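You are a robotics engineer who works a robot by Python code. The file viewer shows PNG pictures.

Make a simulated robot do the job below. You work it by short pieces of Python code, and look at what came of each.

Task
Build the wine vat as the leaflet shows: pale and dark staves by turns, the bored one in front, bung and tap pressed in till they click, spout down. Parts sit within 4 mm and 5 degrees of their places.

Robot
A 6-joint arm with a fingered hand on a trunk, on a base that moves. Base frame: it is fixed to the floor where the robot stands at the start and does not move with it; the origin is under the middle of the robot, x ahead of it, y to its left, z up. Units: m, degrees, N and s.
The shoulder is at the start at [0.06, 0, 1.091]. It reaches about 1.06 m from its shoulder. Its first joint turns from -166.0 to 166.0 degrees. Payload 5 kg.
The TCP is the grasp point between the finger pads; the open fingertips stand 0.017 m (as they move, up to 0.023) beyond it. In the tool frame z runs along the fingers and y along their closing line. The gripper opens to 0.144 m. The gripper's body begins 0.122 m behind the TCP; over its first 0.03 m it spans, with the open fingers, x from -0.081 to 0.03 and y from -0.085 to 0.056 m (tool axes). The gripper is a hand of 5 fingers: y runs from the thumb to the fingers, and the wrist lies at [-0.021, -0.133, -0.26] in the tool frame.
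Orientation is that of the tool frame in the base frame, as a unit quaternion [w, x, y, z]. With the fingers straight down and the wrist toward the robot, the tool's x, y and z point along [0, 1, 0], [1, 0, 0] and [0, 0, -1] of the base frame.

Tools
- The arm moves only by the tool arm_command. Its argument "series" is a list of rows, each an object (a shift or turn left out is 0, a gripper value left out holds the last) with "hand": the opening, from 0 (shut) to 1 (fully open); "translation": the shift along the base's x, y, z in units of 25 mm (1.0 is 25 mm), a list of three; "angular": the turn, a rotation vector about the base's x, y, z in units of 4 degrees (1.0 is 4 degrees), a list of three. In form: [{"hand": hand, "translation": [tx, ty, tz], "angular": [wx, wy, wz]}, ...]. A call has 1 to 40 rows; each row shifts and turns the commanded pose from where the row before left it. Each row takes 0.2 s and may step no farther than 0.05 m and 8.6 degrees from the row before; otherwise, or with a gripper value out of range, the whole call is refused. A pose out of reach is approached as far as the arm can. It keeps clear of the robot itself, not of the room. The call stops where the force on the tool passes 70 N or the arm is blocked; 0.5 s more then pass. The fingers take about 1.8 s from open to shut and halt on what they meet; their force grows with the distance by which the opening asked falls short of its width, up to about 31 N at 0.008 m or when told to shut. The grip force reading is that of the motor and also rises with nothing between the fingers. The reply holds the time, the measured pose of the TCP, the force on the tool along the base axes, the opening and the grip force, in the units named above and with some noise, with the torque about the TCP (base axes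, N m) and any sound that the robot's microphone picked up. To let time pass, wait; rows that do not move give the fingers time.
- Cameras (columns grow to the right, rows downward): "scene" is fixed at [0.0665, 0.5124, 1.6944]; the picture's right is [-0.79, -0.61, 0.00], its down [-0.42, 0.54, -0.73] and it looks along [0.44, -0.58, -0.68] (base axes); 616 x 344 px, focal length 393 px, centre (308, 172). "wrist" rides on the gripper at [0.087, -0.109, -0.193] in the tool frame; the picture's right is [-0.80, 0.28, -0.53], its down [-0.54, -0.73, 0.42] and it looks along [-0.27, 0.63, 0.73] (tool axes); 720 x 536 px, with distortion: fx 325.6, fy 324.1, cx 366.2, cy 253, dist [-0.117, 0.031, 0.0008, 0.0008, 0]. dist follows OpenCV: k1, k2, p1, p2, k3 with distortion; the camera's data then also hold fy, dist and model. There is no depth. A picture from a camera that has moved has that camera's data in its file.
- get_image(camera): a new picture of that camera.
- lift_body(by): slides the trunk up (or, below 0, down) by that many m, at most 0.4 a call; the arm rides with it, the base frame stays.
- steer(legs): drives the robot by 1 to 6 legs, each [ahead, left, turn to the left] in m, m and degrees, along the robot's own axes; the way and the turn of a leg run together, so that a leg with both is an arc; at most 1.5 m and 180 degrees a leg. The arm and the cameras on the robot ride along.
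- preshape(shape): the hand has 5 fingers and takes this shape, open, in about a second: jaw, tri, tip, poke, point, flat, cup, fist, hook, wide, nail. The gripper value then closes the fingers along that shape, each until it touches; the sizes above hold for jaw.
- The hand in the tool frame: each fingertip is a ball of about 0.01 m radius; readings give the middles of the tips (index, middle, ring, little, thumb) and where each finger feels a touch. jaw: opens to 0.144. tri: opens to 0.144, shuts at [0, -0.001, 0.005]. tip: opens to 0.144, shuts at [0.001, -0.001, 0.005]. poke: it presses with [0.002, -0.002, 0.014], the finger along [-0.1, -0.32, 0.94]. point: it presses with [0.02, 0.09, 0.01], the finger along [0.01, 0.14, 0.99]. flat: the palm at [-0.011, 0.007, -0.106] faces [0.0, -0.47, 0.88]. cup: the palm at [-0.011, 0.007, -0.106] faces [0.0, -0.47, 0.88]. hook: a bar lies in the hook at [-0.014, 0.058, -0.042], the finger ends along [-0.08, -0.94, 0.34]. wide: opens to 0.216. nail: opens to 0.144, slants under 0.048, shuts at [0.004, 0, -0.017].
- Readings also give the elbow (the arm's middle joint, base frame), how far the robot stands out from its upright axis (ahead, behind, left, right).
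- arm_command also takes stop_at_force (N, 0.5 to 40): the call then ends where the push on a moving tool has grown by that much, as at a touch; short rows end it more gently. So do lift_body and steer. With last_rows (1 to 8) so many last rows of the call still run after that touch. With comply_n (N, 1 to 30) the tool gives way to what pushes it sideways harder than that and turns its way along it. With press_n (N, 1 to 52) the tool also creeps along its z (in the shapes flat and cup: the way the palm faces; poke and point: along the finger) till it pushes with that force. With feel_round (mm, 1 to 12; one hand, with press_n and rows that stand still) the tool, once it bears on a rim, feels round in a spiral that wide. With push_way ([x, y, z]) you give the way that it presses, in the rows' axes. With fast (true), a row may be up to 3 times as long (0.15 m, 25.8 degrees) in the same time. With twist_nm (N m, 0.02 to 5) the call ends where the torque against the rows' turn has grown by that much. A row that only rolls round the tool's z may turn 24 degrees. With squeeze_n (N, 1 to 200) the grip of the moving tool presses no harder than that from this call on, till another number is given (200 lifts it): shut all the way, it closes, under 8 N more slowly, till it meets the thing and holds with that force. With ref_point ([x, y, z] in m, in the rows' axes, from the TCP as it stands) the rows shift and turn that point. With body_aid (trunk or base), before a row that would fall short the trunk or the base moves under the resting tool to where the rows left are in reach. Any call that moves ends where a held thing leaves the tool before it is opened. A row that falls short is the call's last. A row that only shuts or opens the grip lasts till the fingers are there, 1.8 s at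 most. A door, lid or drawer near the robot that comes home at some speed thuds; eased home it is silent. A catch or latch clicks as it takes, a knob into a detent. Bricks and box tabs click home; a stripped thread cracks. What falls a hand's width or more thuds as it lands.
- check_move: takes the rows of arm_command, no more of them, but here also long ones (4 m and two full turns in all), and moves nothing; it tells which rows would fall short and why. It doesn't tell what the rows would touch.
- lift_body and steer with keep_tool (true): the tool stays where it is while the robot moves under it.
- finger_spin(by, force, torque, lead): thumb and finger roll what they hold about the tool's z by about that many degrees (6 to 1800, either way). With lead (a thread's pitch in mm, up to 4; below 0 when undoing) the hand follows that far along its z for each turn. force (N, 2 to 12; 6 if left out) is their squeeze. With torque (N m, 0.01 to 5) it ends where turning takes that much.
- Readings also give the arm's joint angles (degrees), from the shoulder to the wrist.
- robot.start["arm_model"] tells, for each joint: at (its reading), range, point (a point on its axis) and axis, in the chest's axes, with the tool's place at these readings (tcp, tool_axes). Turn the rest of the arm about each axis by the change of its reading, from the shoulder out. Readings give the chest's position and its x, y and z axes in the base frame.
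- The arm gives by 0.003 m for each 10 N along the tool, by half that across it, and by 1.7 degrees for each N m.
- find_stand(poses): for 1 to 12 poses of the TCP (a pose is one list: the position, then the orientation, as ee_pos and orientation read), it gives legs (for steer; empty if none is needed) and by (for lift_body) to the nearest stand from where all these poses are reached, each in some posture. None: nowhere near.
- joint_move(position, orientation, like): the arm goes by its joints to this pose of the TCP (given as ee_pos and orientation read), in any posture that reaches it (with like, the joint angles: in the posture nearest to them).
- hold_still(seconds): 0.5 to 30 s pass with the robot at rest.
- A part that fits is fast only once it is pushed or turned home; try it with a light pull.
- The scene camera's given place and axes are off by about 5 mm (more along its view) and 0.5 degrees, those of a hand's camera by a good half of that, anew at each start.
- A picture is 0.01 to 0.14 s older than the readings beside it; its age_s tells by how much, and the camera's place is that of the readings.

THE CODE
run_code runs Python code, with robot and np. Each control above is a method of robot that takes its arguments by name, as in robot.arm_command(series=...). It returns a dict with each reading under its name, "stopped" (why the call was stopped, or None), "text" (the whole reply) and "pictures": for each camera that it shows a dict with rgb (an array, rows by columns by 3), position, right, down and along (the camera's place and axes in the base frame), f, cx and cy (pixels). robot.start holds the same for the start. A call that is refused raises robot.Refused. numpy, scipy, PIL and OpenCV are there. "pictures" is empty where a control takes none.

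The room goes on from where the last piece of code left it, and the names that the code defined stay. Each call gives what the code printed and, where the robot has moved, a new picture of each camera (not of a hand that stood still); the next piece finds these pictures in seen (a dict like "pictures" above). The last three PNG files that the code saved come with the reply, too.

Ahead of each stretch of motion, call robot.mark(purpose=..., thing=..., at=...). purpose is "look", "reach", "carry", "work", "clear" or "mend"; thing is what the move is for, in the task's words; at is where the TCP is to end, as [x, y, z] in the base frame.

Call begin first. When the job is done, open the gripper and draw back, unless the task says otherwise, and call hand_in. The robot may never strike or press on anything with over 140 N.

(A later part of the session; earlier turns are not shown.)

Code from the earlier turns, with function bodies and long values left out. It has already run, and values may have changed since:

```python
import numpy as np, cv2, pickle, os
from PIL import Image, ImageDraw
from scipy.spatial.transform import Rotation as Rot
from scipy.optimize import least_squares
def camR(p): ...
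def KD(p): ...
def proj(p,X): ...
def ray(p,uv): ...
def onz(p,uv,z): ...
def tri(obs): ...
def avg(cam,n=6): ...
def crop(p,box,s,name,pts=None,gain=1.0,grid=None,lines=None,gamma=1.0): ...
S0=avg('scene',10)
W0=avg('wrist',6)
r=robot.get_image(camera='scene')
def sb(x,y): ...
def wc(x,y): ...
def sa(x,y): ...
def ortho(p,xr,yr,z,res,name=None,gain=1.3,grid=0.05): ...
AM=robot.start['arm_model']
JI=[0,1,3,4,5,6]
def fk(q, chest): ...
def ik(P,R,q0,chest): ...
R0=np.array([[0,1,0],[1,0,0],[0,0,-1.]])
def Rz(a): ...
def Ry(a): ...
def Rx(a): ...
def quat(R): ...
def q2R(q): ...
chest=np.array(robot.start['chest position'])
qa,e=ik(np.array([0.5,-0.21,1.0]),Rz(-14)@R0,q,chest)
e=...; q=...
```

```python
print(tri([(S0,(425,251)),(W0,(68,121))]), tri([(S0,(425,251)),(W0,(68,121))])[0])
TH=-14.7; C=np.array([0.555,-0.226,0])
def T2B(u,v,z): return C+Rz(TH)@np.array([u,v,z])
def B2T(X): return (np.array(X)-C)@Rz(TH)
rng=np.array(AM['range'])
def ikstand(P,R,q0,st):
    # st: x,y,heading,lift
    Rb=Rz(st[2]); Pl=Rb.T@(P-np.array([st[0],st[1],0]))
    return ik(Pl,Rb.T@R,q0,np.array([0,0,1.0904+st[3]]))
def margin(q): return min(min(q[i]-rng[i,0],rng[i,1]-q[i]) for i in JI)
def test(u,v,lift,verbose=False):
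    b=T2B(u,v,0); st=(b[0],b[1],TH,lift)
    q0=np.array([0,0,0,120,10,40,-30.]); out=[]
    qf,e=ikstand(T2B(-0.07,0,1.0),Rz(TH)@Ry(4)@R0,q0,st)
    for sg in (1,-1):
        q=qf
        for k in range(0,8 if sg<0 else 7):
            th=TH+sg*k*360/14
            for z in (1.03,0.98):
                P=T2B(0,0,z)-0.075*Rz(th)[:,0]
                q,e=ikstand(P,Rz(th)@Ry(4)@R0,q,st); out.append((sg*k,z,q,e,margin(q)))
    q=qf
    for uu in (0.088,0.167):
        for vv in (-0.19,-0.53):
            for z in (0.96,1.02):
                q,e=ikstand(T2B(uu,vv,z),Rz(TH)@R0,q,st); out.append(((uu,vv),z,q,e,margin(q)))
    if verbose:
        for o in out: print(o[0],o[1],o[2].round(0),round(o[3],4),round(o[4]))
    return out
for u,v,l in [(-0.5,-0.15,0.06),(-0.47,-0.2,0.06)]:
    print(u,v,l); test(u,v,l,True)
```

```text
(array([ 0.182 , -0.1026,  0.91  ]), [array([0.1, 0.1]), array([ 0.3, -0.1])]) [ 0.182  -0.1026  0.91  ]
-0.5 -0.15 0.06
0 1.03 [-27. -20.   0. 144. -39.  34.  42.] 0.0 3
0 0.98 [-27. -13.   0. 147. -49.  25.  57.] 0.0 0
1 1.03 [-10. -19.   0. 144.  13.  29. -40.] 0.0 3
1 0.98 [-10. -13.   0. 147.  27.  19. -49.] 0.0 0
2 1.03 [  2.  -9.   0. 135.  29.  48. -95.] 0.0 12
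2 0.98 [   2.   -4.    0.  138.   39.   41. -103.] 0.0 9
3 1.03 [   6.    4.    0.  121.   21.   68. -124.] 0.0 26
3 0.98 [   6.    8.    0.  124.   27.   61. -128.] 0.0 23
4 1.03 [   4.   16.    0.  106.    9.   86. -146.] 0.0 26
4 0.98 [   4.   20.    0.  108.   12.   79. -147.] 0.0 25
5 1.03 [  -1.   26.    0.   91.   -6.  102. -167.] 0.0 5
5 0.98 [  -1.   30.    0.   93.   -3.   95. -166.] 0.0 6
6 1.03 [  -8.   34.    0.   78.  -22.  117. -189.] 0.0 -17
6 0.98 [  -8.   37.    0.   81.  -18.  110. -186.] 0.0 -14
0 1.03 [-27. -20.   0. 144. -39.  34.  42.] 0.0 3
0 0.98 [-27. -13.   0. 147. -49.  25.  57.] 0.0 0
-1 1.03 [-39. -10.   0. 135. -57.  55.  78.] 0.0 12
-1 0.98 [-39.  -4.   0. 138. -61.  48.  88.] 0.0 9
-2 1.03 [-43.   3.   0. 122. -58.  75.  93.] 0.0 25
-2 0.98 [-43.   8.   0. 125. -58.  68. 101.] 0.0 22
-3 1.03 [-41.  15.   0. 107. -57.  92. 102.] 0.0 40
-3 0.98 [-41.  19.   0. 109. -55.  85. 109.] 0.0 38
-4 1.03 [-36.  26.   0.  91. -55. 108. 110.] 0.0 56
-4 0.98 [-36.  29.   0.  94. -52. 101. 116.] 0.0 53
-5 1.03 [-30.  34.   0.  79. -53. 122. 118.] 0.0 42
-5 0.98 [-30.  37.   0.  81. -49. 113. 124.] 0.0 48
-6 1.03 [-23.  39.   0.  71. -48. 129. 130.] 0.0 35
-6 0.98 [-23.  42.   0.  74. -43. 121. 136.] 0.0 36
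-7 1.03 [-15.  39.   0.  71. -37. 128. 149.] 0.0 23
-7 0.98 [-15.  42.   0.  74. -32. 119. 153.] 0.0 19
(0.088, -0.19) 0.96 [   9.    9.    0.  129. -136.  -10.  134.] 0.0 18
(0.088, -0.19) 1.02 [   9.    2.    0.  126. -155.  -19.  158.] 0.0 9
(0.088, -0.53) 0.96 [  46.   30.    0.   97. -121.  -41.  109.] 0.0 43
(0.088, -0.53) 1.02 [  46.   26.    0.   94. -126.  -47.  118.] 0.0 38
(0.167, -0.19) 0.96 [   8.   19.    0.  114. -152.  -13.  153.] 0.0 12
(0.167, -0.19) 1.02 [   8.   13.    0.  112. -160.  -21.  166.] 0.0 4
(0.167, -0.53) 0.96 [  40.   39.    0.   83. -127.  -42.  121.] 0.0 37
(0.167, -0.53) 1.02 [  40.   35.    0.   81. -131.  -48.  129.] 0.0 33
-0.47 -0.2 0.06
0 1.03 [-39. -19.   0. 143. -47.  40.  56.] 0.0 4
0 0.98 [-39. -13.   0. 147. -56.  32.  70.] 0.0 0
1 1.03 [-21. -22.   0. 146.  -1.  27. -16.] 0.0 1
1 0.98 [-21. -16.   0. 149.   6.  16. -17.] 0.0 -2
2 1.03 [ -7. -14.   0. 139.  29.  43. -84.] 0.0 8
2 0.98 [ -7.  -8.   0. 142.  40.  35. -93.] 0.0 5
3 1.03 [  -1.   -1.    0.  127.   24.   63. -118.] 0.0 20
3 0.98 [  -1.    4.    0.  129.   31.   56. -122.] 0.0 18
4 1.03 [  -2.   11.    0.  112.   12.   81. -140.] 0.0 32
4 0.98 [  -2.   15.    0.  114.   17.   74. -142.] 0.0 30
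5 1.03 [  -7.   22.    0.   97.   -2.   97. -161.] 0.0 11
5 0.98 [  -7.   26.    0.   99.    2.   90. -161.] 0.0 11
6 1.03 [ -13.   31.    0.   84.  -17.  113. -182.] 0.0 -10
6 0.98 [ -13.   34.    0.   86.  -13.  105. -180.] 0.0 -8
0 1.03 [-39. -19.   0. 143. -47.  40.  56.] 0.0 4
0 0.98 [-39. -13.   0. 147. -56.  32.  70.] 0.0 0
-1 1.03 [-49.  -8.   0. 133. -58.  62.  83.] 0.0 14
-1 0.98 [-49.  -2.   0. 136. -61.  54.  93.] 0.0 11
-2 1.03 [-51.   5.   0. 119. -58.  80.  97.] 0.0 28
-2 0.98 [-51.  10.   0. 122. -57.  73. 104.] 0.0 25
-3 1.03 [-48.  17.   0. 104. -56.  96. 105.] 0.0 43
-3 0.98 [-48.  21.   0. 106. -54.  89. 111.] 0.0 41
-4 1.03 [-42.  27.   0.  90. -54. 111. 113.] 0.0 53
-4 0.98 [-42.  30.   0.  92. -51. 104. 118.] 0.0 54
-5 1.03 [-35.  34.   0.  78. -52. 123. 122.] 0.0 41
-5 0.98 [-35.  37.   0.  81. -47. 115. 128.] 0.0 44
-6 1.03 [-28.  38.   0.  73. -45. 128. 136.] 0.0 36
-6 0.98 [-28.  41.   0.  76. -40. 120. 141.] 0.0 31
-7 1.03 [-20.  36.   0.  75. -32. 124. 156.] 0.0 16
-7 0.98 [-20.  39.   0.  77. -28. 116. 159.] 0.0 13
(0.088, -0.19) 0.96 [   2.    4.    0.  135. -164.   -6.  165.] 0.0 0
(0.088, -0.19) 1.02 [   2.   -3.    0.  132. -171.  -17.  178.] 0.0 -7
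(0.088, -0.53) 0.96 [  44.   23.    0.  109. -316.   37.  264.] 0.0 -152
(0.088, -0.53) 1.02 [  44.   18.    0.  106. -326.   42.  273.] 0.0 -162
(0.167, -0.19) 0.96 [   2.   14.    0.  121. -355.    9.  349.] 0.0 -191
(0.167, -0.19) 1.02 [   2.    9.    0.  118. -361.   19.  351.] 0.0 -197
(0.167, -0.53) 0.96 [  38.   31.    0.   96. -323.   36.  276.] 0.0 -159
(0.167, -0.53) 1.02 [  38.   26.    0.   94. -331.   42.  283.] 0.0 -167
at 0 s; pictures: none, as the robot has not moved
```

```python
import time
def fkfast_setup():
    A=np.array(AM['axis'],float); n=np.linalg.norm(A,axis=1); n[2]=1; return A/n[:,None],np.array(AM['point'],float),np.array(AM['at'],float)
_A,_Pt,_at=fkfast_setup(); _tcp=np.array(AM['tcp'],float); _Rt=np.array(AM['tool_axes'],float).T
def rod(a,t):
    K=np.array([[0,-a[2],a[1]],[a[2],0,-a[0]],[-a[1],a[0],0]]); return np.eye(3)+np.sin(t)*K+(1-np.cos(t))*K@K
def fkj(q):
    R=np.eye(3);t=np.zeros(3);ax=[];pt=[]
    for i in JI:
        ax.append(R@_A[i]);pt.append(R@_Pt[i]+t)
        r=rod(_A[i],np.radians(q[i]-_at[i])); t=t+R@(_Pt[i]-r@_Pt[i]); R=R@r
    P=R@_tcp+t; ax=np.array(ax);pt=np.array(pt)
    J=np.r_[np.cross(ax,P-pt).T,ax.T]
    return P,R@_Rt,J,pt
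def ikf(P,R,q0):
    q=np.array(q0,float)
    for it in range(60):
        p,r,J,_=fkj(q); e=np.r_[P-p,Rot.from_matrix(R@r.T).as_rotvec()]
        if np.linalg.norm(e)<1e-4: break
        dq=np.linalg.solve(J.T@J+1e-5*np.eye(6),J.T@e); m=np.abs(dq).max()
        if m>0.3: dq*=0.3/m
        q[JI]+=np.degrees(dq)
    return q,np.linalg.norm(e)
def ikstand(P,R,q0,st):
    Rb=Rz(st[2]); Pl=Rb.T@(P-np.array([st[0],st[1],1.0904+st[3]]))
    return ikf(Pl,Rb.T@R,q0)
def test(u,v,lift,verbose=False):
    b=T2B(u,v,0); st=(b[0],b[1],TH,lift)
    q0=np.array([0,0,0,120,10,40,-30.]); out=[]
    qf,e=ikstand(T2B(-0.07,0,1.03),Rz(TH)@Ry(4)@R0,q0,st)
    for sg in (1,-1):
        q=qf
        for k in range(0,10 if sg<0 else 7):
            th=TH+sg*k*360/14
            for z in (1.03,0.98):
                P=T2B(0,0,z)-0.075*Rz(th)[:,0]
                q,e=ikstand(P,Rz(th)@Ry(4)@R0,q,st); out.append((sg*k,z,q,e,margin(q)))
    for uu in (0.088,0.167):
        for vv in (-0.19,-0.53):
            q=qf
            for z in (1.15,1.02,0.96):
                q,e=ikstand(T2B(uu,vv,z),Rz(TH)@R0,q,st); out.append(((uu,vv),z,q,e,margin(q)))
    if verbose:
        for o in out: print(o[0],o[1],o[2].round(0),round(o[3],4),round(o[4]))
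    return out
t=time.time()
for u in (-0.56,-0.52,-0.48):
  for v in (-0.2,-0.1,0.0):
    for l in (-0.08,-0.02,0.04):
        o=test(u,v,l)
        mk={}
        for a in o:
            if not isinstance(a[0],tuple): mk[a[0]]=min(mk.get(a[0],99),a[4] if a[3]<1e-3 else -99)
        rk=[a for a in o if isinstance(a[0],tuple)]
        print(u,v,l,'front',round(min(mk[0],mk[1],mk[-1])),'k4,5,6',[round(mk[k]) for k in (4,5,6)],'k-6..-9',[round(mk[k]) for k in (-6,-7,-8,-9)],'rack',round(min(a[4] if a[3]<1e-3 else -99 for a in rk)),'minJ5',round(min(a[2][5] for a in o)))
print(time.time()-t)
```

```text
-0.56 -0.2 -0.08 front 22 k4,5,6 [34, 4, -99] k-6..-9 [-99, -99, -99, -23] rack 32 minJ5 32
-0.56 -0.2 -0.02 front 16 k4,5,6 [33, 7, -27] k-6..-9 [-99, -99, 4, -25] rack 32 minJ5 22
-0.56 -0.2 0.04 front 12 k4,5,6 [32, 9, -19] k-6..-9 [2, 9, -1, -26] rack 29 minJ5 13
-0.56 -0.1 -0.08 front 17 k4,5,6 [22, -9, -99] k-6..-9 [-99, -99, -99, -11] rack -99 minJ5 35
-0.56 -0.1 -0.02 front 11 k4,5,6 [22, -4, -37] k-6..-9 [0, -10, 13, -14] rack -99 minJ5 26
-0.56 -0.1 0.04 front 7 k4,5,6 [22, -1, -28] k-6..-9 [21, 18, 8, -16] rack 31 minJ5 17
-0.56 0.0 -0.08 front 16 k4,5,6 [9, -25, -99] k-6..-9 [-99, -99, -99, -61] rack -99 minJ5 41
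-0.56 0.0 -0.02 front 10 k4,5,6 [11, -17, -51] k-6..-9 [14, -1, 10, -3] rack -99 minJ5 31
-0.56 0.0 0.04 front 6 k4,5,6 [12, -12, -39] k-6..-9 [29, 21, 18, -6] rack -99 minJ5 19
-0.52 -0.2 -0.08 front 16 k4,5,6 [34, 6, -29] k-6..-9 [-99, -99, -59, -80] rack 29 minJ5 31
-0.52 -0.2 -0.02 front 11 k4,5,6 [33, 9, -20] k-6..-9 [-1, 8, -1, -26] rack 25 minJ5 21
-0.52 -0.2 0.04 front 6 k4,5,6 [31, 10, -15] k-6..-9 [21, 20, -4, -27] rack 22 minJ5 11
-0.52 -0.1 -0.08 front 12 k4,5,6 [21, -7, -42] k-6..-9 [-99, -99, 9, -13] rack -99 minJ5 34
-0.52 -0.1 -0.02 front 6 k4,5,6 [22, -3, -30] k-6..-9 [16, 14, 9, -15] rack 27 minJ5 25
-0.52 -0.1 0.04 front 1 k4,5,6 [21, -1, -24] k-6..-9 [31, 26, 5, -17] rack 24 minJ5 16
-0.52 0.0 -0.08 front 11 k4,5,6 [8, -21, -59] k-6..-9 [4, -99, -51, -67] rack -99 minJ5 40
-0.52 0.0 -0.02 front 4 k4,5,6 [10, -15, -43] k-6..-9 [24, 16, 20, -4] rack -99 minJ5 32
-0.52 0.0 0.04 front 0 k4,5,6 [11, -11, -35] k-6..-9 [37, 31, 15, -7] rack -99 minJ5 21
-0.48 -0.2 -0.08 front 11 k4,5,6 [34, 8, -22] k-6..-9 [-99, -2, 0, -26] rack 23 minJ5 31
-0.48 -0.2 -0.02 front 5 k4,5,6 [33, 10, -16] k-6..-9 [15, 20, -4, -27] rack 18 minJ5 20
-0.48 -0.2 0.04 front 0 k4,5,6 [31, 11, -12] k-6..-9 [30, 15, -6, -27] rack 15 minJ5 9
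-0.48 -0.1 -0.08 front 7 k4,5,6 [20, -5, -35] k-6..-9 [5, 4, 12, -13] rack 25 minJ5 34
-0.48 -0.1 -0.02 front 1 k4,5,6 [21, -2, -27] k-6..-9 [24, 24, 6, -16] rack 21 minJ5 25
-0.48 -0.1 0.04 front -5 k4,5,6 [20, 0, -22] k-6..-9 [37, 22, 3, -17] rack 18 minJ5 16
-0.48 0.0 -0.08 front 6 k4,5,6 [7, -20, -49] k-6..-9 [14, 6, 13, -1] rack -99 minJ5 41
-0.48 0.0 -0.02 front -1 k4,5,6 [9, -15, -39] k-6..-9 [30, 25, 17, -4] rack -99 minJ5 32
-0.48 0.0 0.04 front -6 k4,5,6 [9, -11, -32] k-6..-9 [42, 30, 12, -7] rack 16 minJ5 23
4.716470718383789
at 0 s; pictures: none, as the robot has not moved
```

```python
from scipy.interpolate import CubicSpline, PchipInterpolator
from scipy.spatial.transform import Slerp
class St: pass
G=St(); G.r=robot.start
def upd(r):
    G.r=r; G.P=np.array(r['ee_pos'],float); G.R=q2R(r['orientation']); return r
upd(robot.start)
def brief(r=None):
    r=r or G.r
    print('t',r['clock'],'stop',r['stopped'],'P',r['ee_pos'],'T',B2T(r['ee_pos']).round(4),'F',r['contact_force'],'M',r['ft_torque'],'w',r['gripper_width'],'ff',r['finger_force'],'q',r['joint angles'])
    ex={k:v for k,v in r.items() if k not in ('stopped','text','clock','ee_pos','orientation','contact_force','ft_torque','gripper_width','finger_force','shape','fingertips','joint angles','elbow','trunk travel left (down, up)','robot x, y, heading','stands out','chest position','chest axes','pictures','arm_model')}
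    if ex: print('   ',ex)
def rows_from(Ps,Rs,hs=None):
    rows=[]
    for i in range(1,len(Ps)):
        row={'translation':[float(x) for x in (Ps[i]-Ps[i-1])/0.025],'angular':[float(x) for x in np.degrees(Rot.from_matrix(Rs[i]@Rs[i-1].T).as_rotvec())/4]}
        if hs is not None and hs[i] is not None: row['hand']=float(np.clip(hs[i],0,1))
        rows.append(row)
    return rows
def timed(fn,vmax=0.04,wmax=7.5,ease=(True,True),N=300):
    # fn(s)->(P,R), s in 0..1 ; resample with eased ends
    ss=np.linspace(0,1,N); S=[fn(s) for s in ss]
    c=[0]+[max(np.linalg.norm(S[i][0]-S[i-1][0])/vmax,np.degrees(Rot.from_matrix(S[i][1]@S[i-1][1].T).magnitude())/wmax)+1e-9 for i in range(1,N)]
    c=np.cumsum(c); L=c[-1]
    a=[0.35,0.7] if ease[0] else []; b=[0.65,0.3] if ease[1] else []
    n=max(0,int(np.ceil(L-sum(a)-sum(b))))
    w=np.array(a+[1.]*n+b) if (a or b or n) else np.array([1.])
    if L<1.0 and ease[0] and ease[1]: w=np.array([1,1.]) if L>0.25 else np.array([1.])
    t=np.r_[0,np.cumsum(w)]/w.sum()*L
    s=np.interp(t,c,ss); S=[fn(x) for x in s]
    return [x[0] for x in S],[x[1] for x in S],s
def path(pts,R1,R0_=None,**kw):
    # smooth curve from present pose via pts, turning on the way
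    P=[G.P]+[np.array(p,float) for p in pts]; Ra=G.R if R0_ is None else R0_
    d=np.r_[0,np.cumsum([np.linalg.norm(P[i]-P[i-1])+1e-6 for i in range(1,len(P))])]; d/=d[-1]
    cs=PchipInterpolator(d,np.array(P)); rv=Rot.from_matrix(R1@Ra.T).as_rotvec()
    return timed(lambda s:(cs(s),Rot.from_rotvec(rv*s).as_matrix()@Ra),**kw)
def go(pts,R1=None,hand=None,check=False,vmax=0.04,wmax=7.5,ease=(True,True),**kw):
    R1=G.R if R1 is None else R1
    Ps,Rs,s=path(pts,R1,vmax=vmax,wmax=wmax,ease=ease)
    rows=rows_from(Ps,Rs,None if hand is None else [hand]*len(Ps))
    if check: return robot.check_move(series=rows)['text']
    r=upd(robot.arm_command(series=rows,**kw)); brief(); 
    print('   err mm',((G.P-Ps[-1])*1000).round(1),'deg',np.degrees(Rot.from_matrix(G.R@R1.T).as_rotvec()).round(2),'rows',len(rows))
    return r
RT=Rz(TH)@R0
L1=T2B(-0.08,-0.08,1.05); sh=np.array([0.02,-0.24,0])
print(L1,go([[0.33,-0.32,1.07],L1-sh],RT,check=True))
```

```text
[ 0.4573 -0.2831  1.05  ] would fall short: row 12, 13, 14, 15, 16, 17 (row 12: the arm would meet the robot's body; short by 0.013 m and 0.0 degrees; another posture of the arm reaches the last pose; with body_aid the robot looks for a place from which the rows are in reach)
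fingertips at the last pose, as now bent (base frame): [[0.518, -0.054, 1.045], [0.513, -0.079, 1.044], [0.508, -0.101, 1.05], [0.5, -0.122, 1.076], [0.357, -0.021, 1.047]]
at 0 s; pictures: scene, wrist
```

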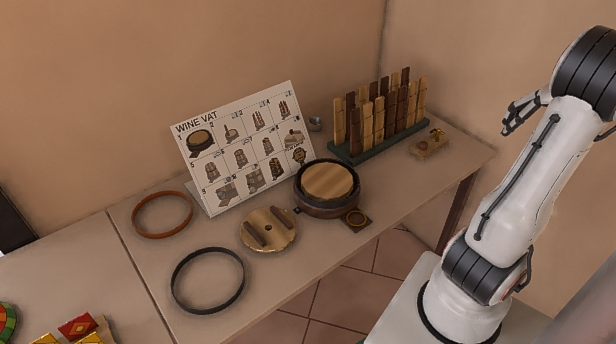

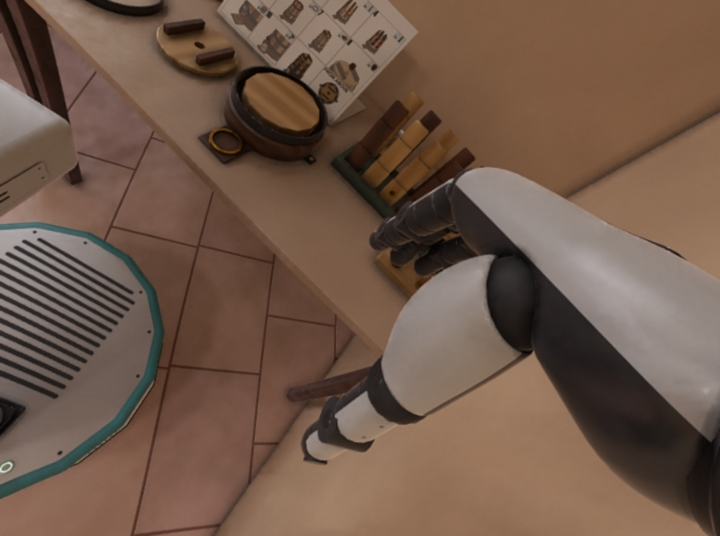

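```python
def chk(pts,Rs):
    Ps=[G.P]+[np.array(p) for p in pts]; RR=[G.R]+list(Rs)
    return robot.check_move(series=rows_from(Ps,RR))['text'].split('\n')[0]
for d in (0.44,0.46,0.48,0.50,0.52):
    for z in (1.05,0.98):
        P=np.array([d,-0.043,z]); q,e=ikstand(P,RT@np.eye(3),[0,0,0,120,10,40,-30.],(0,0,0,0))
        print(d,z,q.round(0),chk([[0.4,-0.35,1.07],[0.55,-0.05,1.05],P],[RT,RT,RT])[:150])
```

```text
0.44 1.05 [  7. -32.   0. 141. -18.  39.   3.] every row is in reach
0.44 0.98 [  7. -26.   0. 148. -19.  25.  11.] would fall short: row 3 (row 3: joint 3 at its end (1 is at the shoulder); short by 0.005 m and 0.0 degrees; the last pose is in reach with the trunk 
0.46 1.05 [  7. -28.   0. 139. -19.  38.   4.] every row is in reach
0.46 0.98 [  7. -22.   0. 146. -20.  24.  13.] every row is in reach
0.48 1.05 [  6. -24.   0. 136. -19.  36.   6.] every row is in reach
0.48 0.98 [  6. -18.   0. 143. -21.  23.  15.] every row is in reach
0.5 1.05 [  6. -20.   0. 134. -20.  35.   7.] every row is in reach
0.5 0.98 [  6. -15.   0. 140. -22.  22.  17.] every row is in reach
0.52 1.05 [  5. -17.   0. 131. -20.  35.   8.] every row is in reach
0.52 0.98 [  5. -11.   0. 137. -23.  22.  18.] every row is in reach
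at 0 s; pictures: scene, wrist
```

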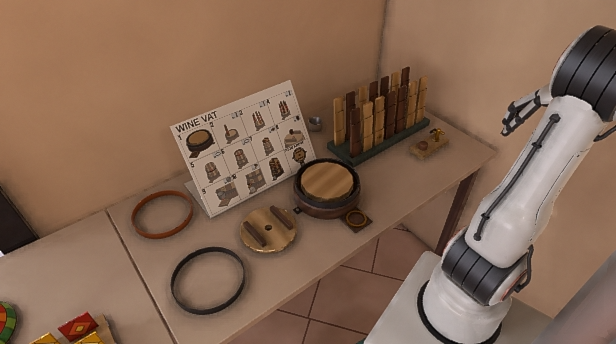

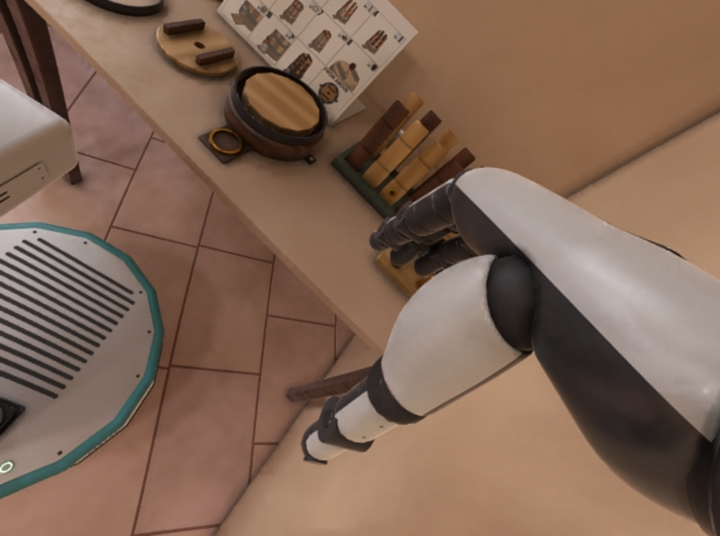

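```python
L1=T2B(-0.055,-0.08,1.05)
print(go([[0.36,-0.33,1.07],L1-sh],RT,check=True).split('\n')[0])
robot.mark(purpose='look',thing='leaflet and vat base',at=L1.tolist())
r=upd(robot.preshape(shape='tri')); print(r['fingertips'])
go([[0.36,-0.33,1.07],L1-sh],RT)
Wa=avg('wrist',4); Sa=avg('scene',4)
r=upd(robot.steer(legs=[[0.02,-0.24,0]])); print(r['text'])
W1=avg('wrist',6); S1=avg('scene',4)
crop(W1,(100,0,500,400),3.5,'a.png',gain=1.3)
```

```text
every row is in reach
[[0.0136, 0.0815, 0.0052], [-0.0125, 0.0819, 0.0064], [-0.0369, -0.0098, -0.0761], [-0.0519, -0.0128, -0.0808], [0.0001, -0.0829, 0.0034]]
t 4.9 stop None P [0.4632, -0.0468, 1.0503] T [-0.1343  0.15    1.0503] F [0.8, 0.0, -0.5] M [-0.03, 0.02, -0.01] w 0.1435 ff 0.0 q [7.0, -26.9, 0.0, 138.5, -18.4, 37.1, 3.8]
    {"joints allow a turn about the tool's z of": [210.0, 0.0]}
   err mm [1.7 2.6 0.3] deg [-0.16  0.02  0.32] rows 18
clock: 6.8
ee_pos: [0.4836, -0.2839, 1.0503]
orientation: [0.0, 0.789, 0.614, -0.001]
contact_force: [0.3, -0.1, 0.6]
ft_torque: [-0.03, 0.01, -0.04]
gripper_width: 0.1435
finger_force: 0.2
shape: tri
fingertips: [[0.0136, 0.0815, 0.0052], [-0.0125, 0.0819, 0.0064], [-0.0362, -0.0098, -0.0778], [-0.0509, -0.0119, -0.0867], [0.0001, -0.0829, 0.0034]]
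joint angles: [7.3, -26.9, 0.0, 138.4, -17.6, 37.1, 3.0]
elbow: [-0.0437, -0.2215, 1.4256]
trunk travel left (down, up): [-0.5, 0.09]
robot x, y, heading: [0.0226, -0.2416, 0.2]
stands out: [0.567, 0.319, 0.319, 0.319]
chest position: [0.021, -0.2387, 1.0912]
chest axes: [[1.0, 0.0035, -0.0001], [-0.0035, 1.0, -0.0007], [0.0, 0.0007, 1.0]]
at 7 s; pictures: scene, wrist, a.png
```

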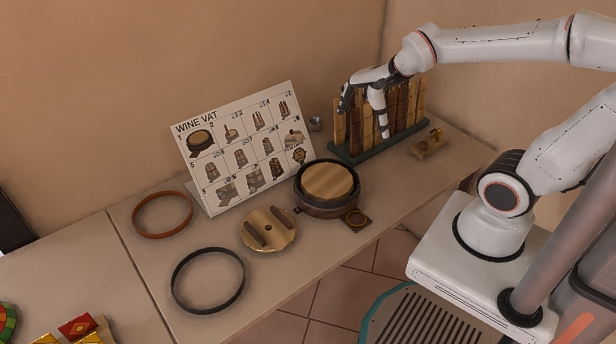

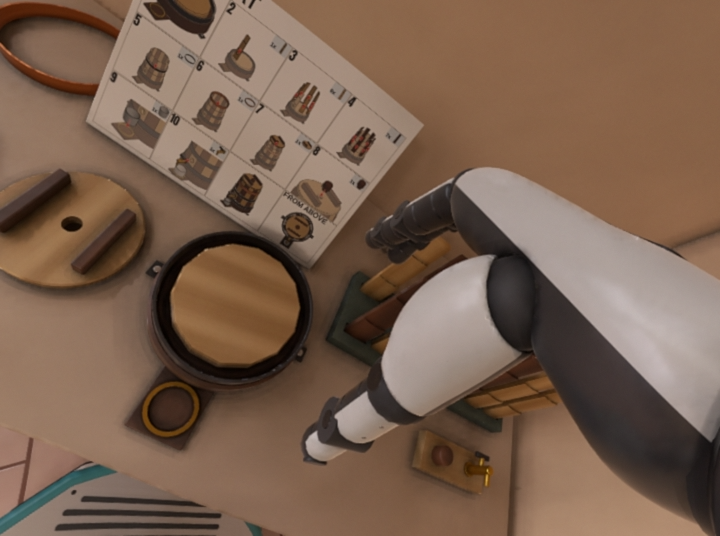

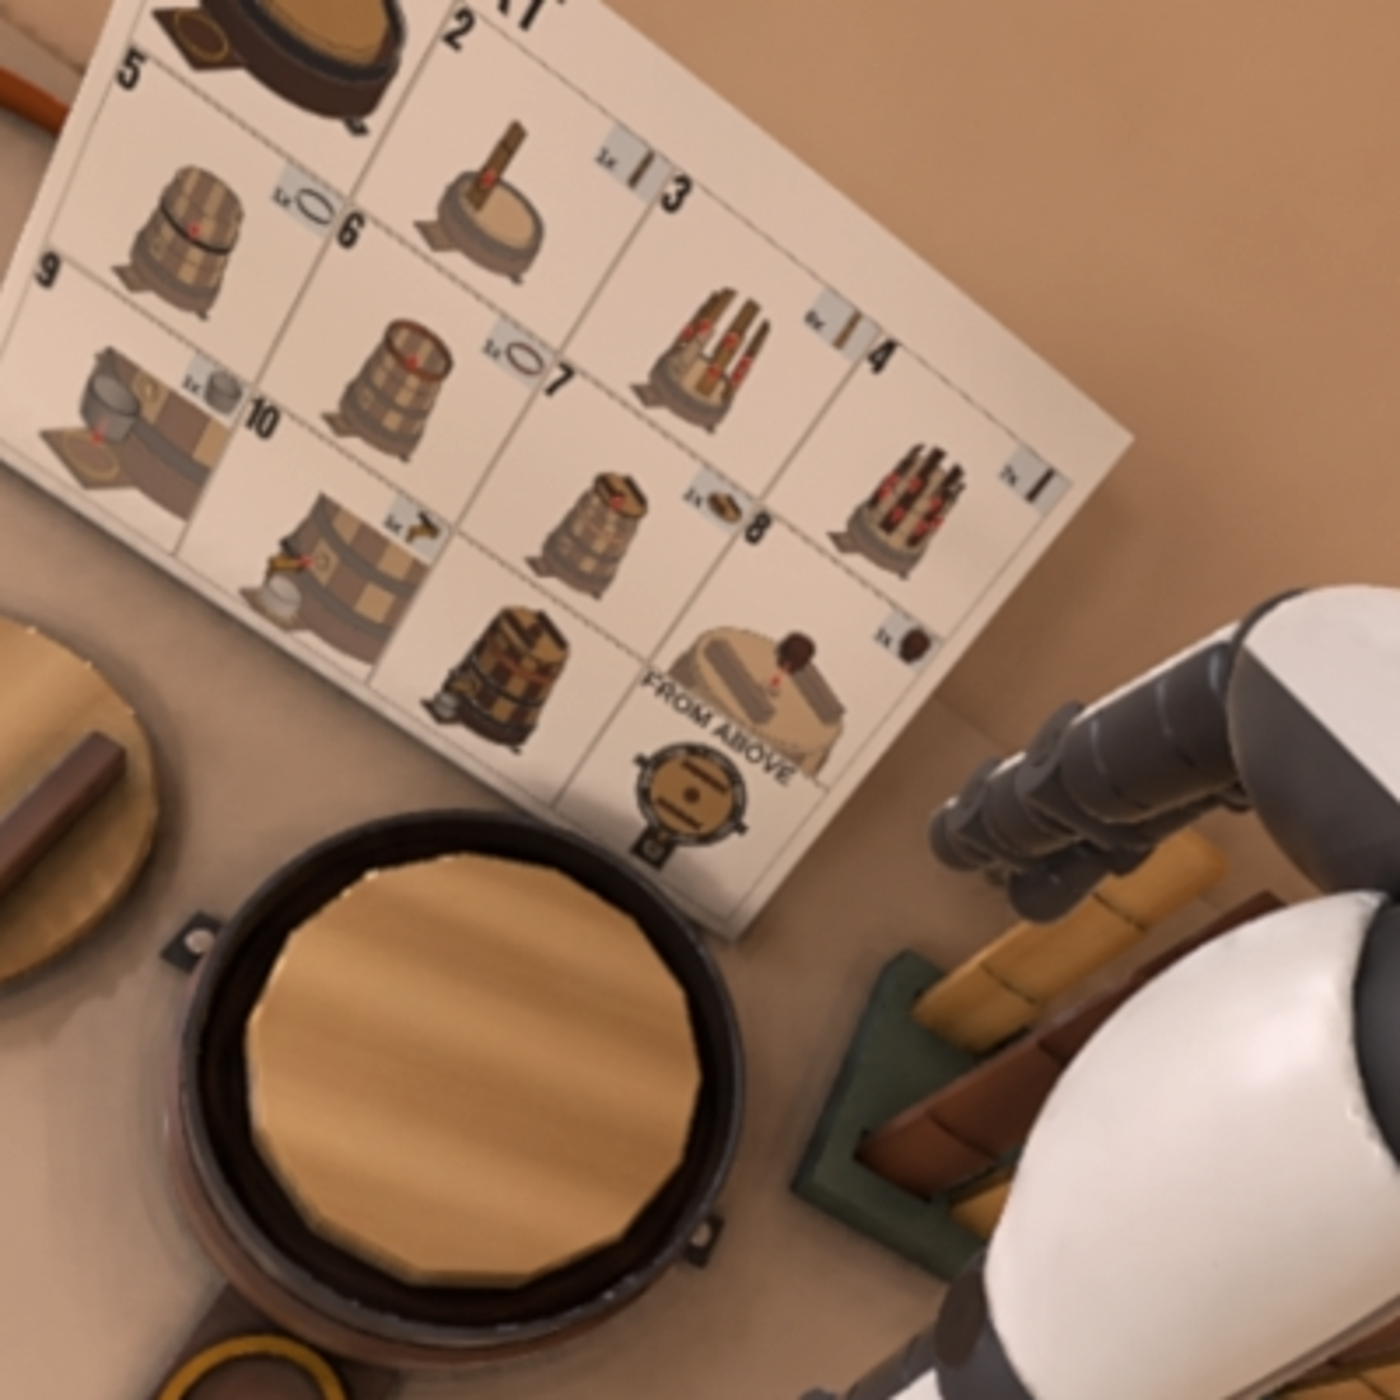

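```python
def plane(p,O,ex,ey,w,h,res,gain=1.3,gamma=1.0):
    X,Y=np.meshgrid(np.arange(0,w,res),np.arange(0,h,res))
    Q=O+X.ravel()[:,None]*ex+Y.ravel()[:,None]*ey
    uv=proj(p,Q).reshape(X.shape+(2,)).astype(np.float32)
    a=cv2.remap(p['rgb'],uv[...,0],uv[...,1],cv2.INTER_CUBIC).astype(float)
    return Image.fromarray(np.clip(255*(a*gain/255)**gamma,0,255).astype(np.uint8))
TL=np.array([0.9256,0.0325,1.029]);TR=np.array([0.8179,-0.3704,1.029]);BL=np.array([0.7816,0.0719,0.768])
ex=(TR-TL)/np.linalg.norm(TR-TL); ey=(BL-TL)/np.linalg.norm(BL-TL)
plane(W1,TL,ex,ey,0.42,0.31,0.00028).save('a.png')
crop(W1,(115,215,335,455),5.5,'b.png',gain=1.3,gamma=0.5,grid=20)
crop(Wa,(0,0,720,536),1.8,'c.png',gain=1.3)
```

```text
at 7 s; pictures: a.png, b.png, c.png
```

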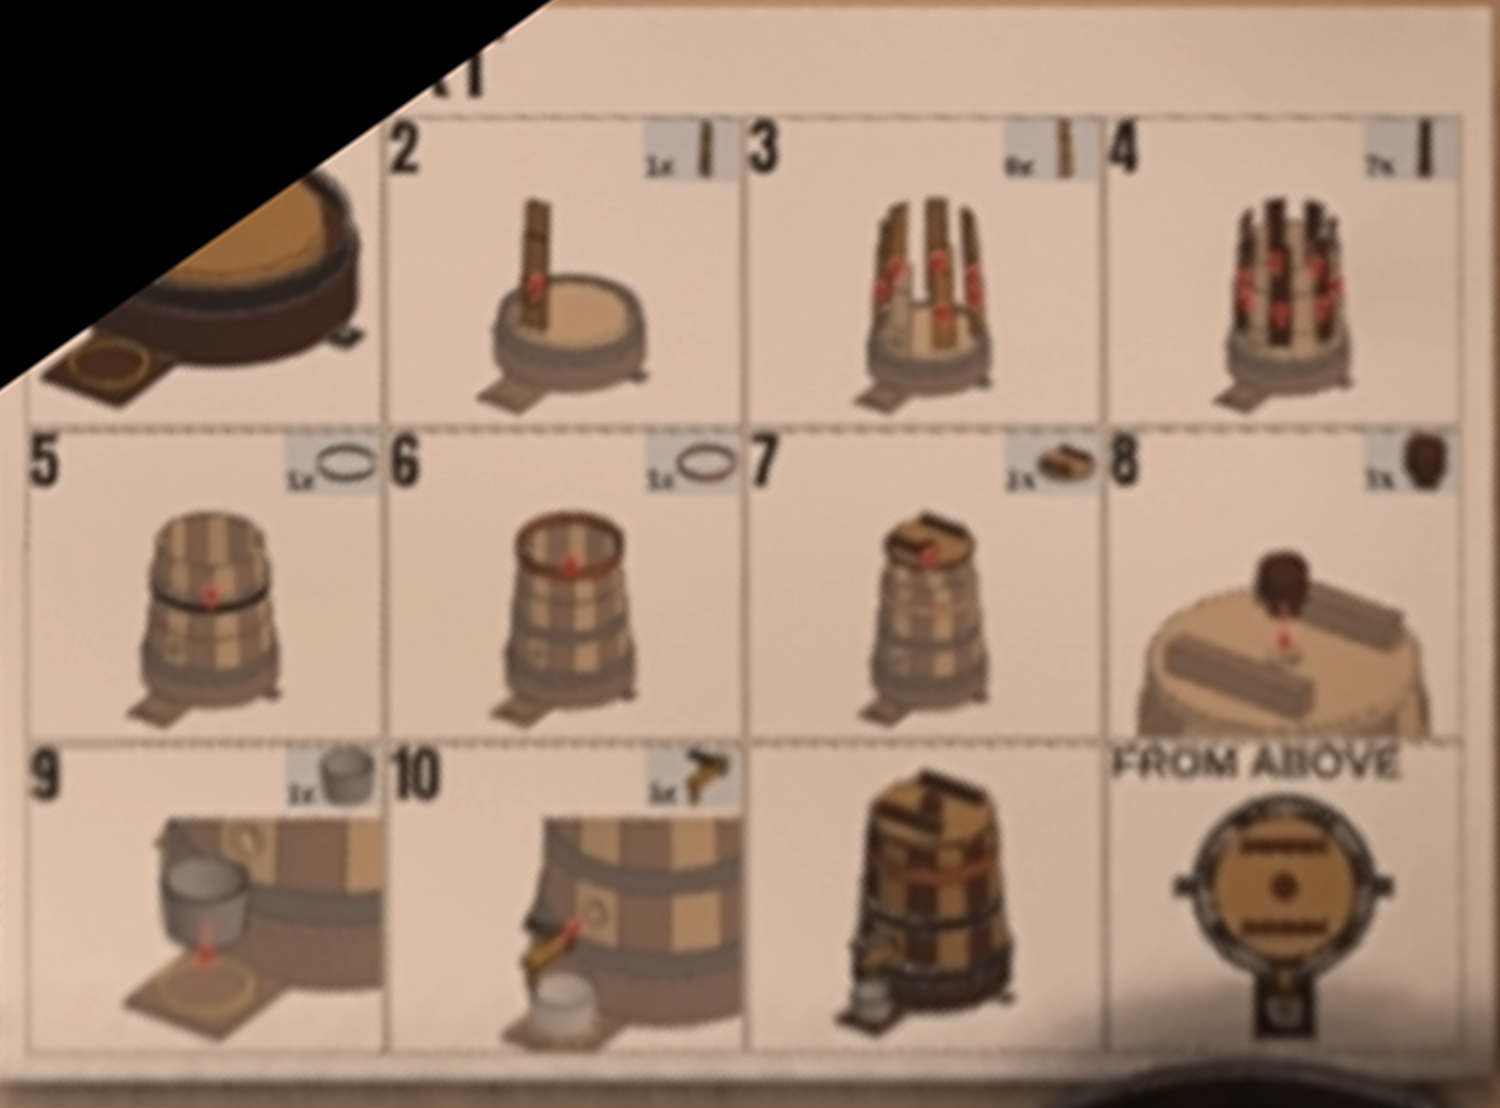

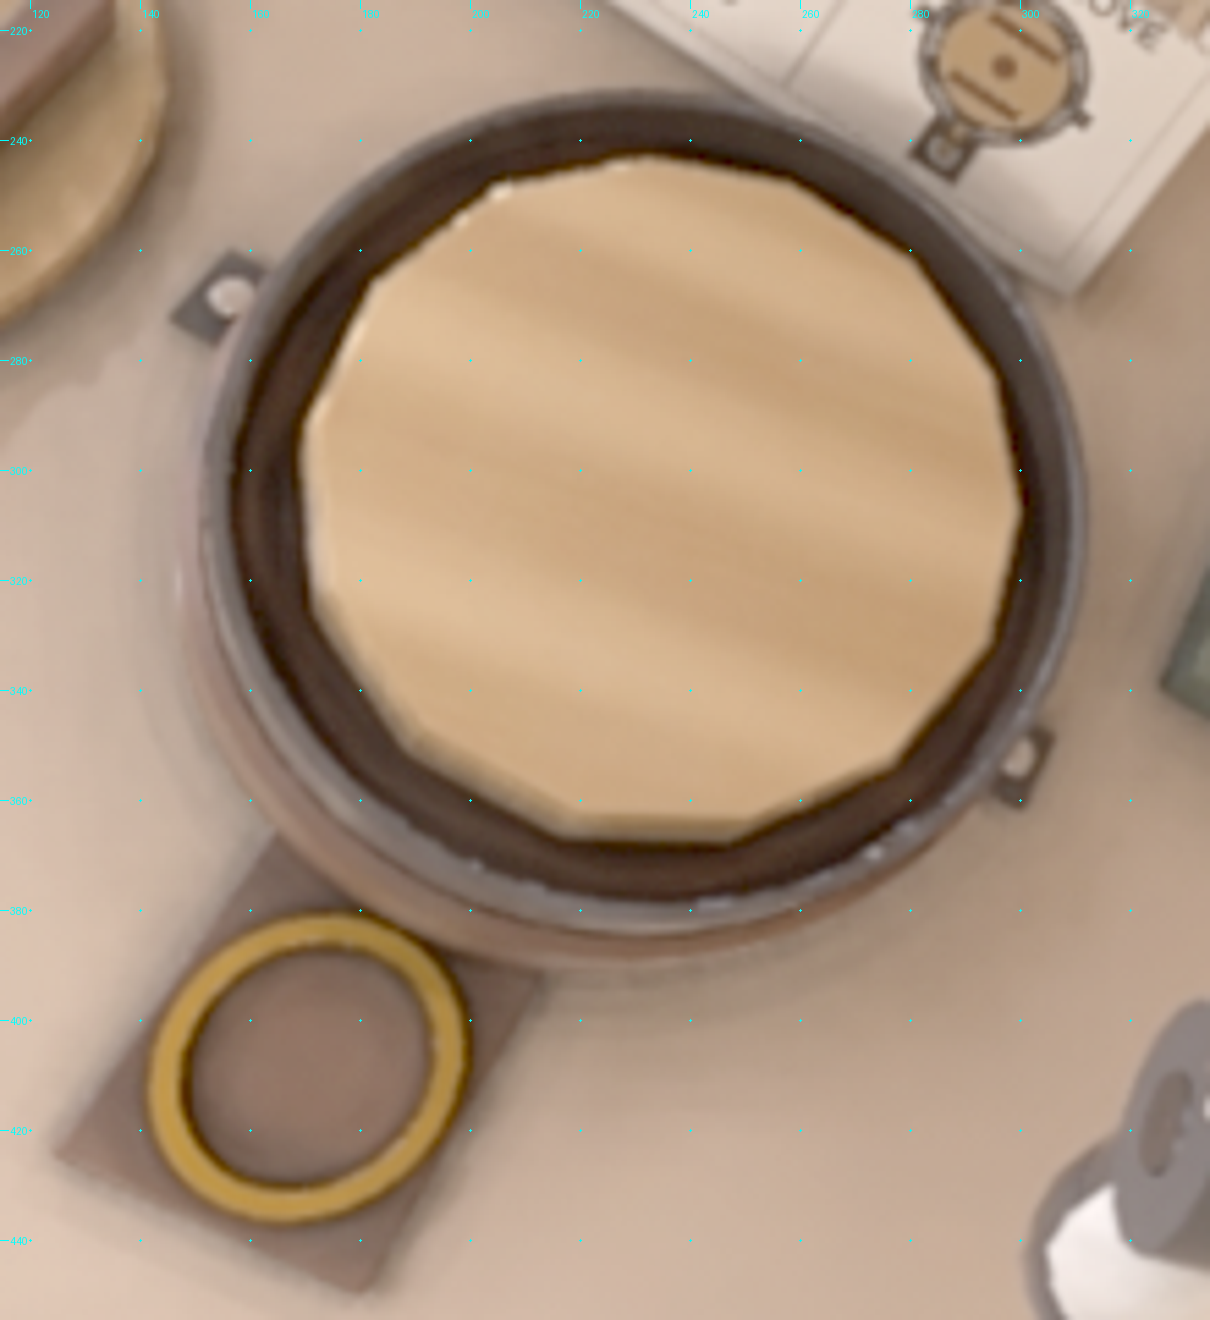

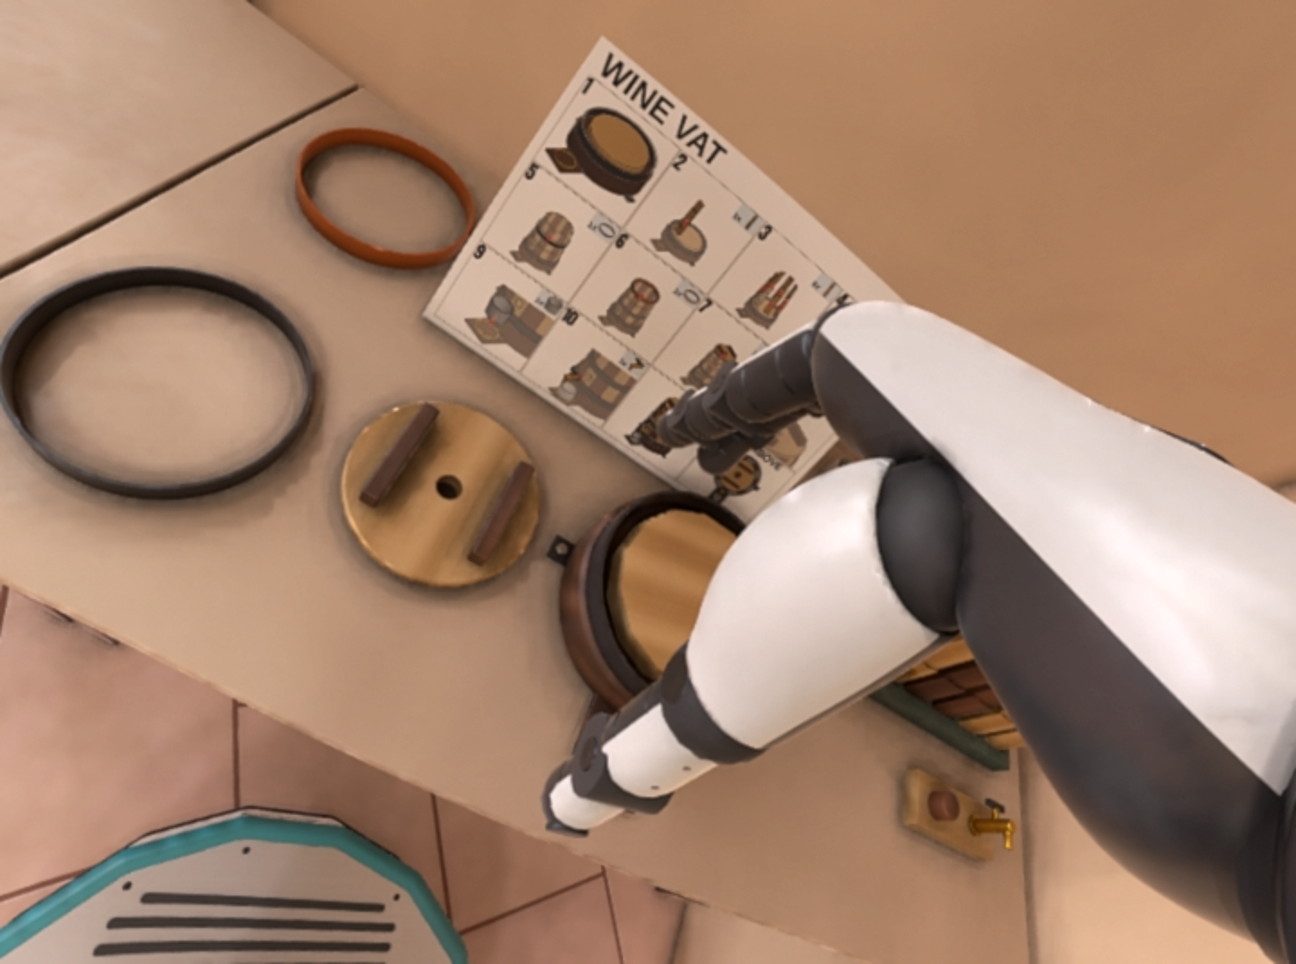

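```python
def multi(items,name,s=8,half=14,gain=1.3,gamma=0.7,cols=6):
    # items: (p,(u,v),label)
    n=len(items); rows=(n+cols-1)//cols; w=2*half*s
    im=Image.new('RGB',(cols*w,rows*w))
    for i,(p,uv,lab) in enumerate(items):
        u,v=uv
        M=np.array([[1/s,0,u-half+0.5/s],[0,1/s,v-half+0.5/s]])
        a=cv2.warpAffine(p['rgb'],M,(w,w),flags=cv2.INTER_CUBIC|cv2.WARP_INVERSE_MAP).astype(float)
        t=Image.fromarray(np.clip(255*(a*gain/255)**gamma,0,255).astype(np.uint8)); d=ImageDraw.Draw(t)
        c=w/2
        d.line([c-12,c,c-4,c],fill=(0,255,0));d.line([c+4,c,c+12,c],fill=(0,255,0));d.line([c,c-12,c,c-4],fill=(0,255,0));d.line([c,c+4,c,c+12],fill=(0,255,0))
        d.text((2,2),'%s %.1f %.1f'%(lab,u,v),fill=(0,255,255)); d.rectangle([0,0,w-1,w-1],outline=(0,0,0))
        im.paste(t,((i%cols)*w,(i//cols)*w))
    im.save(name)
def b55(x,y): return (115+x/5.5-.5,215+y/5.5-.5)
def c18(x,y): return (x/1.8-.5,y/1.8-.5)
def a35(x,y): return (100+x/3.5-.5,y/3.5-.5)
OBS={
 'trayL':[(S0,sb(530,1280)),(W0,wc(235,548)),(W1,b55(53,1153))],
 'trayR':[(S0,sb(648,1198)),(W0,wc(338,655)),(W1,b55(368,1295))],
 'leafTR':[(S0,sa(1040,78)),(W0,wc(1113,128)),(W1,a35(1134,437))],
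 'leafTL':[(S0,sa(76,448)),(Wa,c18(602,36))],
 'leafBL':[(S0,sa(405,1185)),(W0,wc(310,42)),(Wa,c18(422,315)),(W1,(86,121))],
 'screwL':[(S0,sb(121,1117)),(Wa,c18(562,549)),(W1,b55(230,295))],
 'screwR':[(W0,wc(684,635)),(W1,b55(1016,755))],
 'lidhole':[(S0,sa(866,1258)),(W0,wc(238,181)),(Wa,c18(449,487)),(W1,(71.5,223.5))],
 'ring':[(S0,sb(535,1178)),(W0,wc(343,563)),(W1,b55(310,1067))],
}
items=[]
for k,o in OBS.items():
    X,e=tri(o); print(k,X,e)
    for p,uv in o: items.append((p,uv,k))
multi(items,'a.png',s=8,half=12,cols=7)
V=[b55(*x) for x in [(645,153),(793,178),(915,258),(996,372),(1022,510),(993,640),(897,762),(745,820),(565,815),(412,740),(318,598),(303,432),(372,285),(497,185)]]
X=onz(W1,V,0.828); c=X.mean(0); print(c); d=X-c
print(np.hypot(d[:,0],d[:,1]), np.degrees(np.arctan2(d[:,1],d[:,0])))
```

```text
trayL [ 0.3967 -0.1498  0.7672] [array([-0.2,  0.2]), array([ 0.7, -0.2]), array([-0.4,  0.9])]
trayR [ 0.3791 -0.2185  0.7669] [array([0. , 0.5]), array([ 1. , -0.5]), array([-0.2,  0.7])]
leafTR [ 0.8169 -0.3696  1.0286] [array([0.1, 0.6]), array([ 0.5, -0.1]), array([ 0.3, -0.6])]
leafTL [0.9259 0.0362 1.0285] [array([-0.1,  0.7]), array([ 1.2, -0.6])]
leafBL [0.7792 0.0737 0.7702] [array([-0.2,  0.1]), array([-0.5,  0.7]), array([ 2.1, -0.2]), array([-1.9, -1. ])]
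screwL [ 0.5891 -0.1135  0.77  ] [array([-0.1,  0.5]), array([ 1.5, -0.3]), array([-0.7, -0. ])]
screwR [ 0.5294 -0.3414  0.7674] [array([0.5, 0. ]), array([-0.7,  0.2])]
lidhole [0.6062 0.0011 0.7819] [array([0.1, 0.8]), array([0.6, 0.1]), array([ 1.5, -0.2]), array([-1.8, -0.6])]
ring [ 0.4212 -0.1919  0.7755] [array([-0. ,  0.4]), array([ 1.1, -0.3]), array([-0.7,  0.7])]
[ 0.5594 -0.2282  0.828 ]
[0.0838 0.0849 0.0845 0.0846 0.0837 0.0837 0.0841 0.0819 0.0828 0.0847 0.0841 0.0837 0.0829 0.0836] [  23.9404   -1.9491  -27.7406  -53.1942  -79.2605 -103.5799 -130.3388 -156.4131  176.6076  152.4155  127.8272  102.4039   76.2795   49.5532]
at 7 s; pictures: a.png
```

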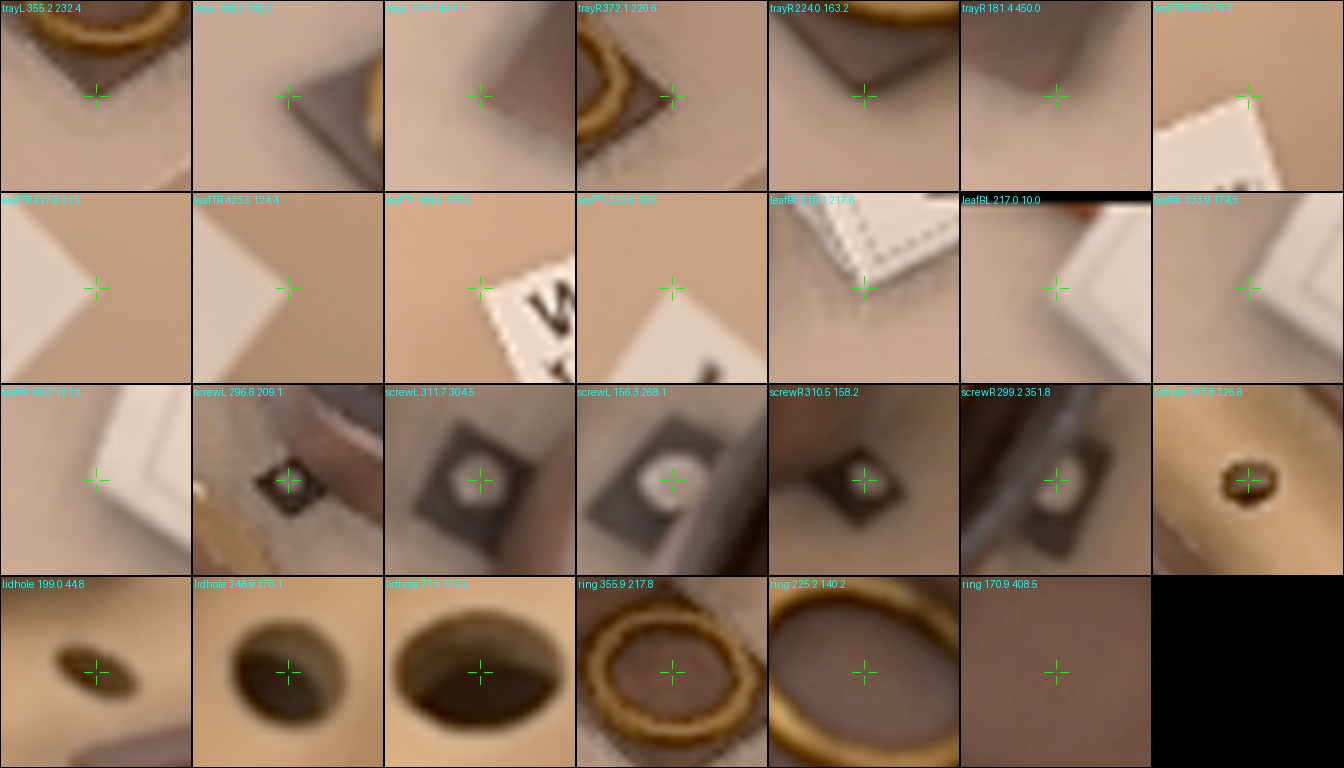

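```python
for i in range(6):
    r=robot.get_image(camera='wrist'); p=r['pictures']['wrist']; print(p['position'],p['along'],p['right'],p['age_s'])
print(r.keys()); print(W1['position'],W1['along']); print(G.P+G.R@np.array([0.087,-0.109,-0.193]))
print(G.R.T@(W1['position']-G.P), camR(W1)@G.R)
p=robot.start['pictures']['wrist']; R=q2R(robot.start['orientation']); print(R.T@(p['position']-robot.start['ee_pos']), camR(p)@R)
```

```text
[ 0.4002 -0.1729  1.2434] [ 0.5413 -0.4145 -0.7316] [ 0.081  -0.8403  0.536 ] 0.036
[ 0.4002 -0.1729  1.2434] [ 0.5413 -0.4145 -0.7316] [ 0.081  -0.8403  0.536 ] 0.036
[ 0.4002 -0.1729  1.2434] [ 0.5413 -0.4145 -0.7316] [ 0.081  -0.8403  0.536 ] 0.036
[ 0.4002 -0.1729  1.2434] [ 0.5413 -0.4145 -0.7316] [ 0.081  -0.8403  0.536 ] 0.036
[ 0.4002 -0.1729  1.2434] [ 0.5413 -0.4145 -0.7316] [ 0.081  -0.8403  0.536 ] 0.036
[ 0.4002 -0.1729  1.2434] [ 0.5413 -0.4145 -0.7316] [ 0.081  -0.8403  0.536 ] 0.036
dict_keys(['stopped', 'text', 'taken', 'pictures'])
[ 0.4002 -0.1729  1.2434] [ 0.5413 -0.4145 -0.7316]
[ 0.3996 -0.1726  1.2433]
[ 0.0868 -0.1083 -0.1931] [[-0.7955  0.2843 -0.5351]
 [-0.5436 -0.7249  0.4231]
 [-0.2676  0.6275  0.7312]]
[ 0.0873 -0.1096 -0.194 ] [[-0.7959  0.2847 -0.5343]
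 [-0.5427 -0.7267  0.4212]
 [-0.2683  0.6252  0.7329]]
at 7 s; pictures: none, as the robot has not moved
```

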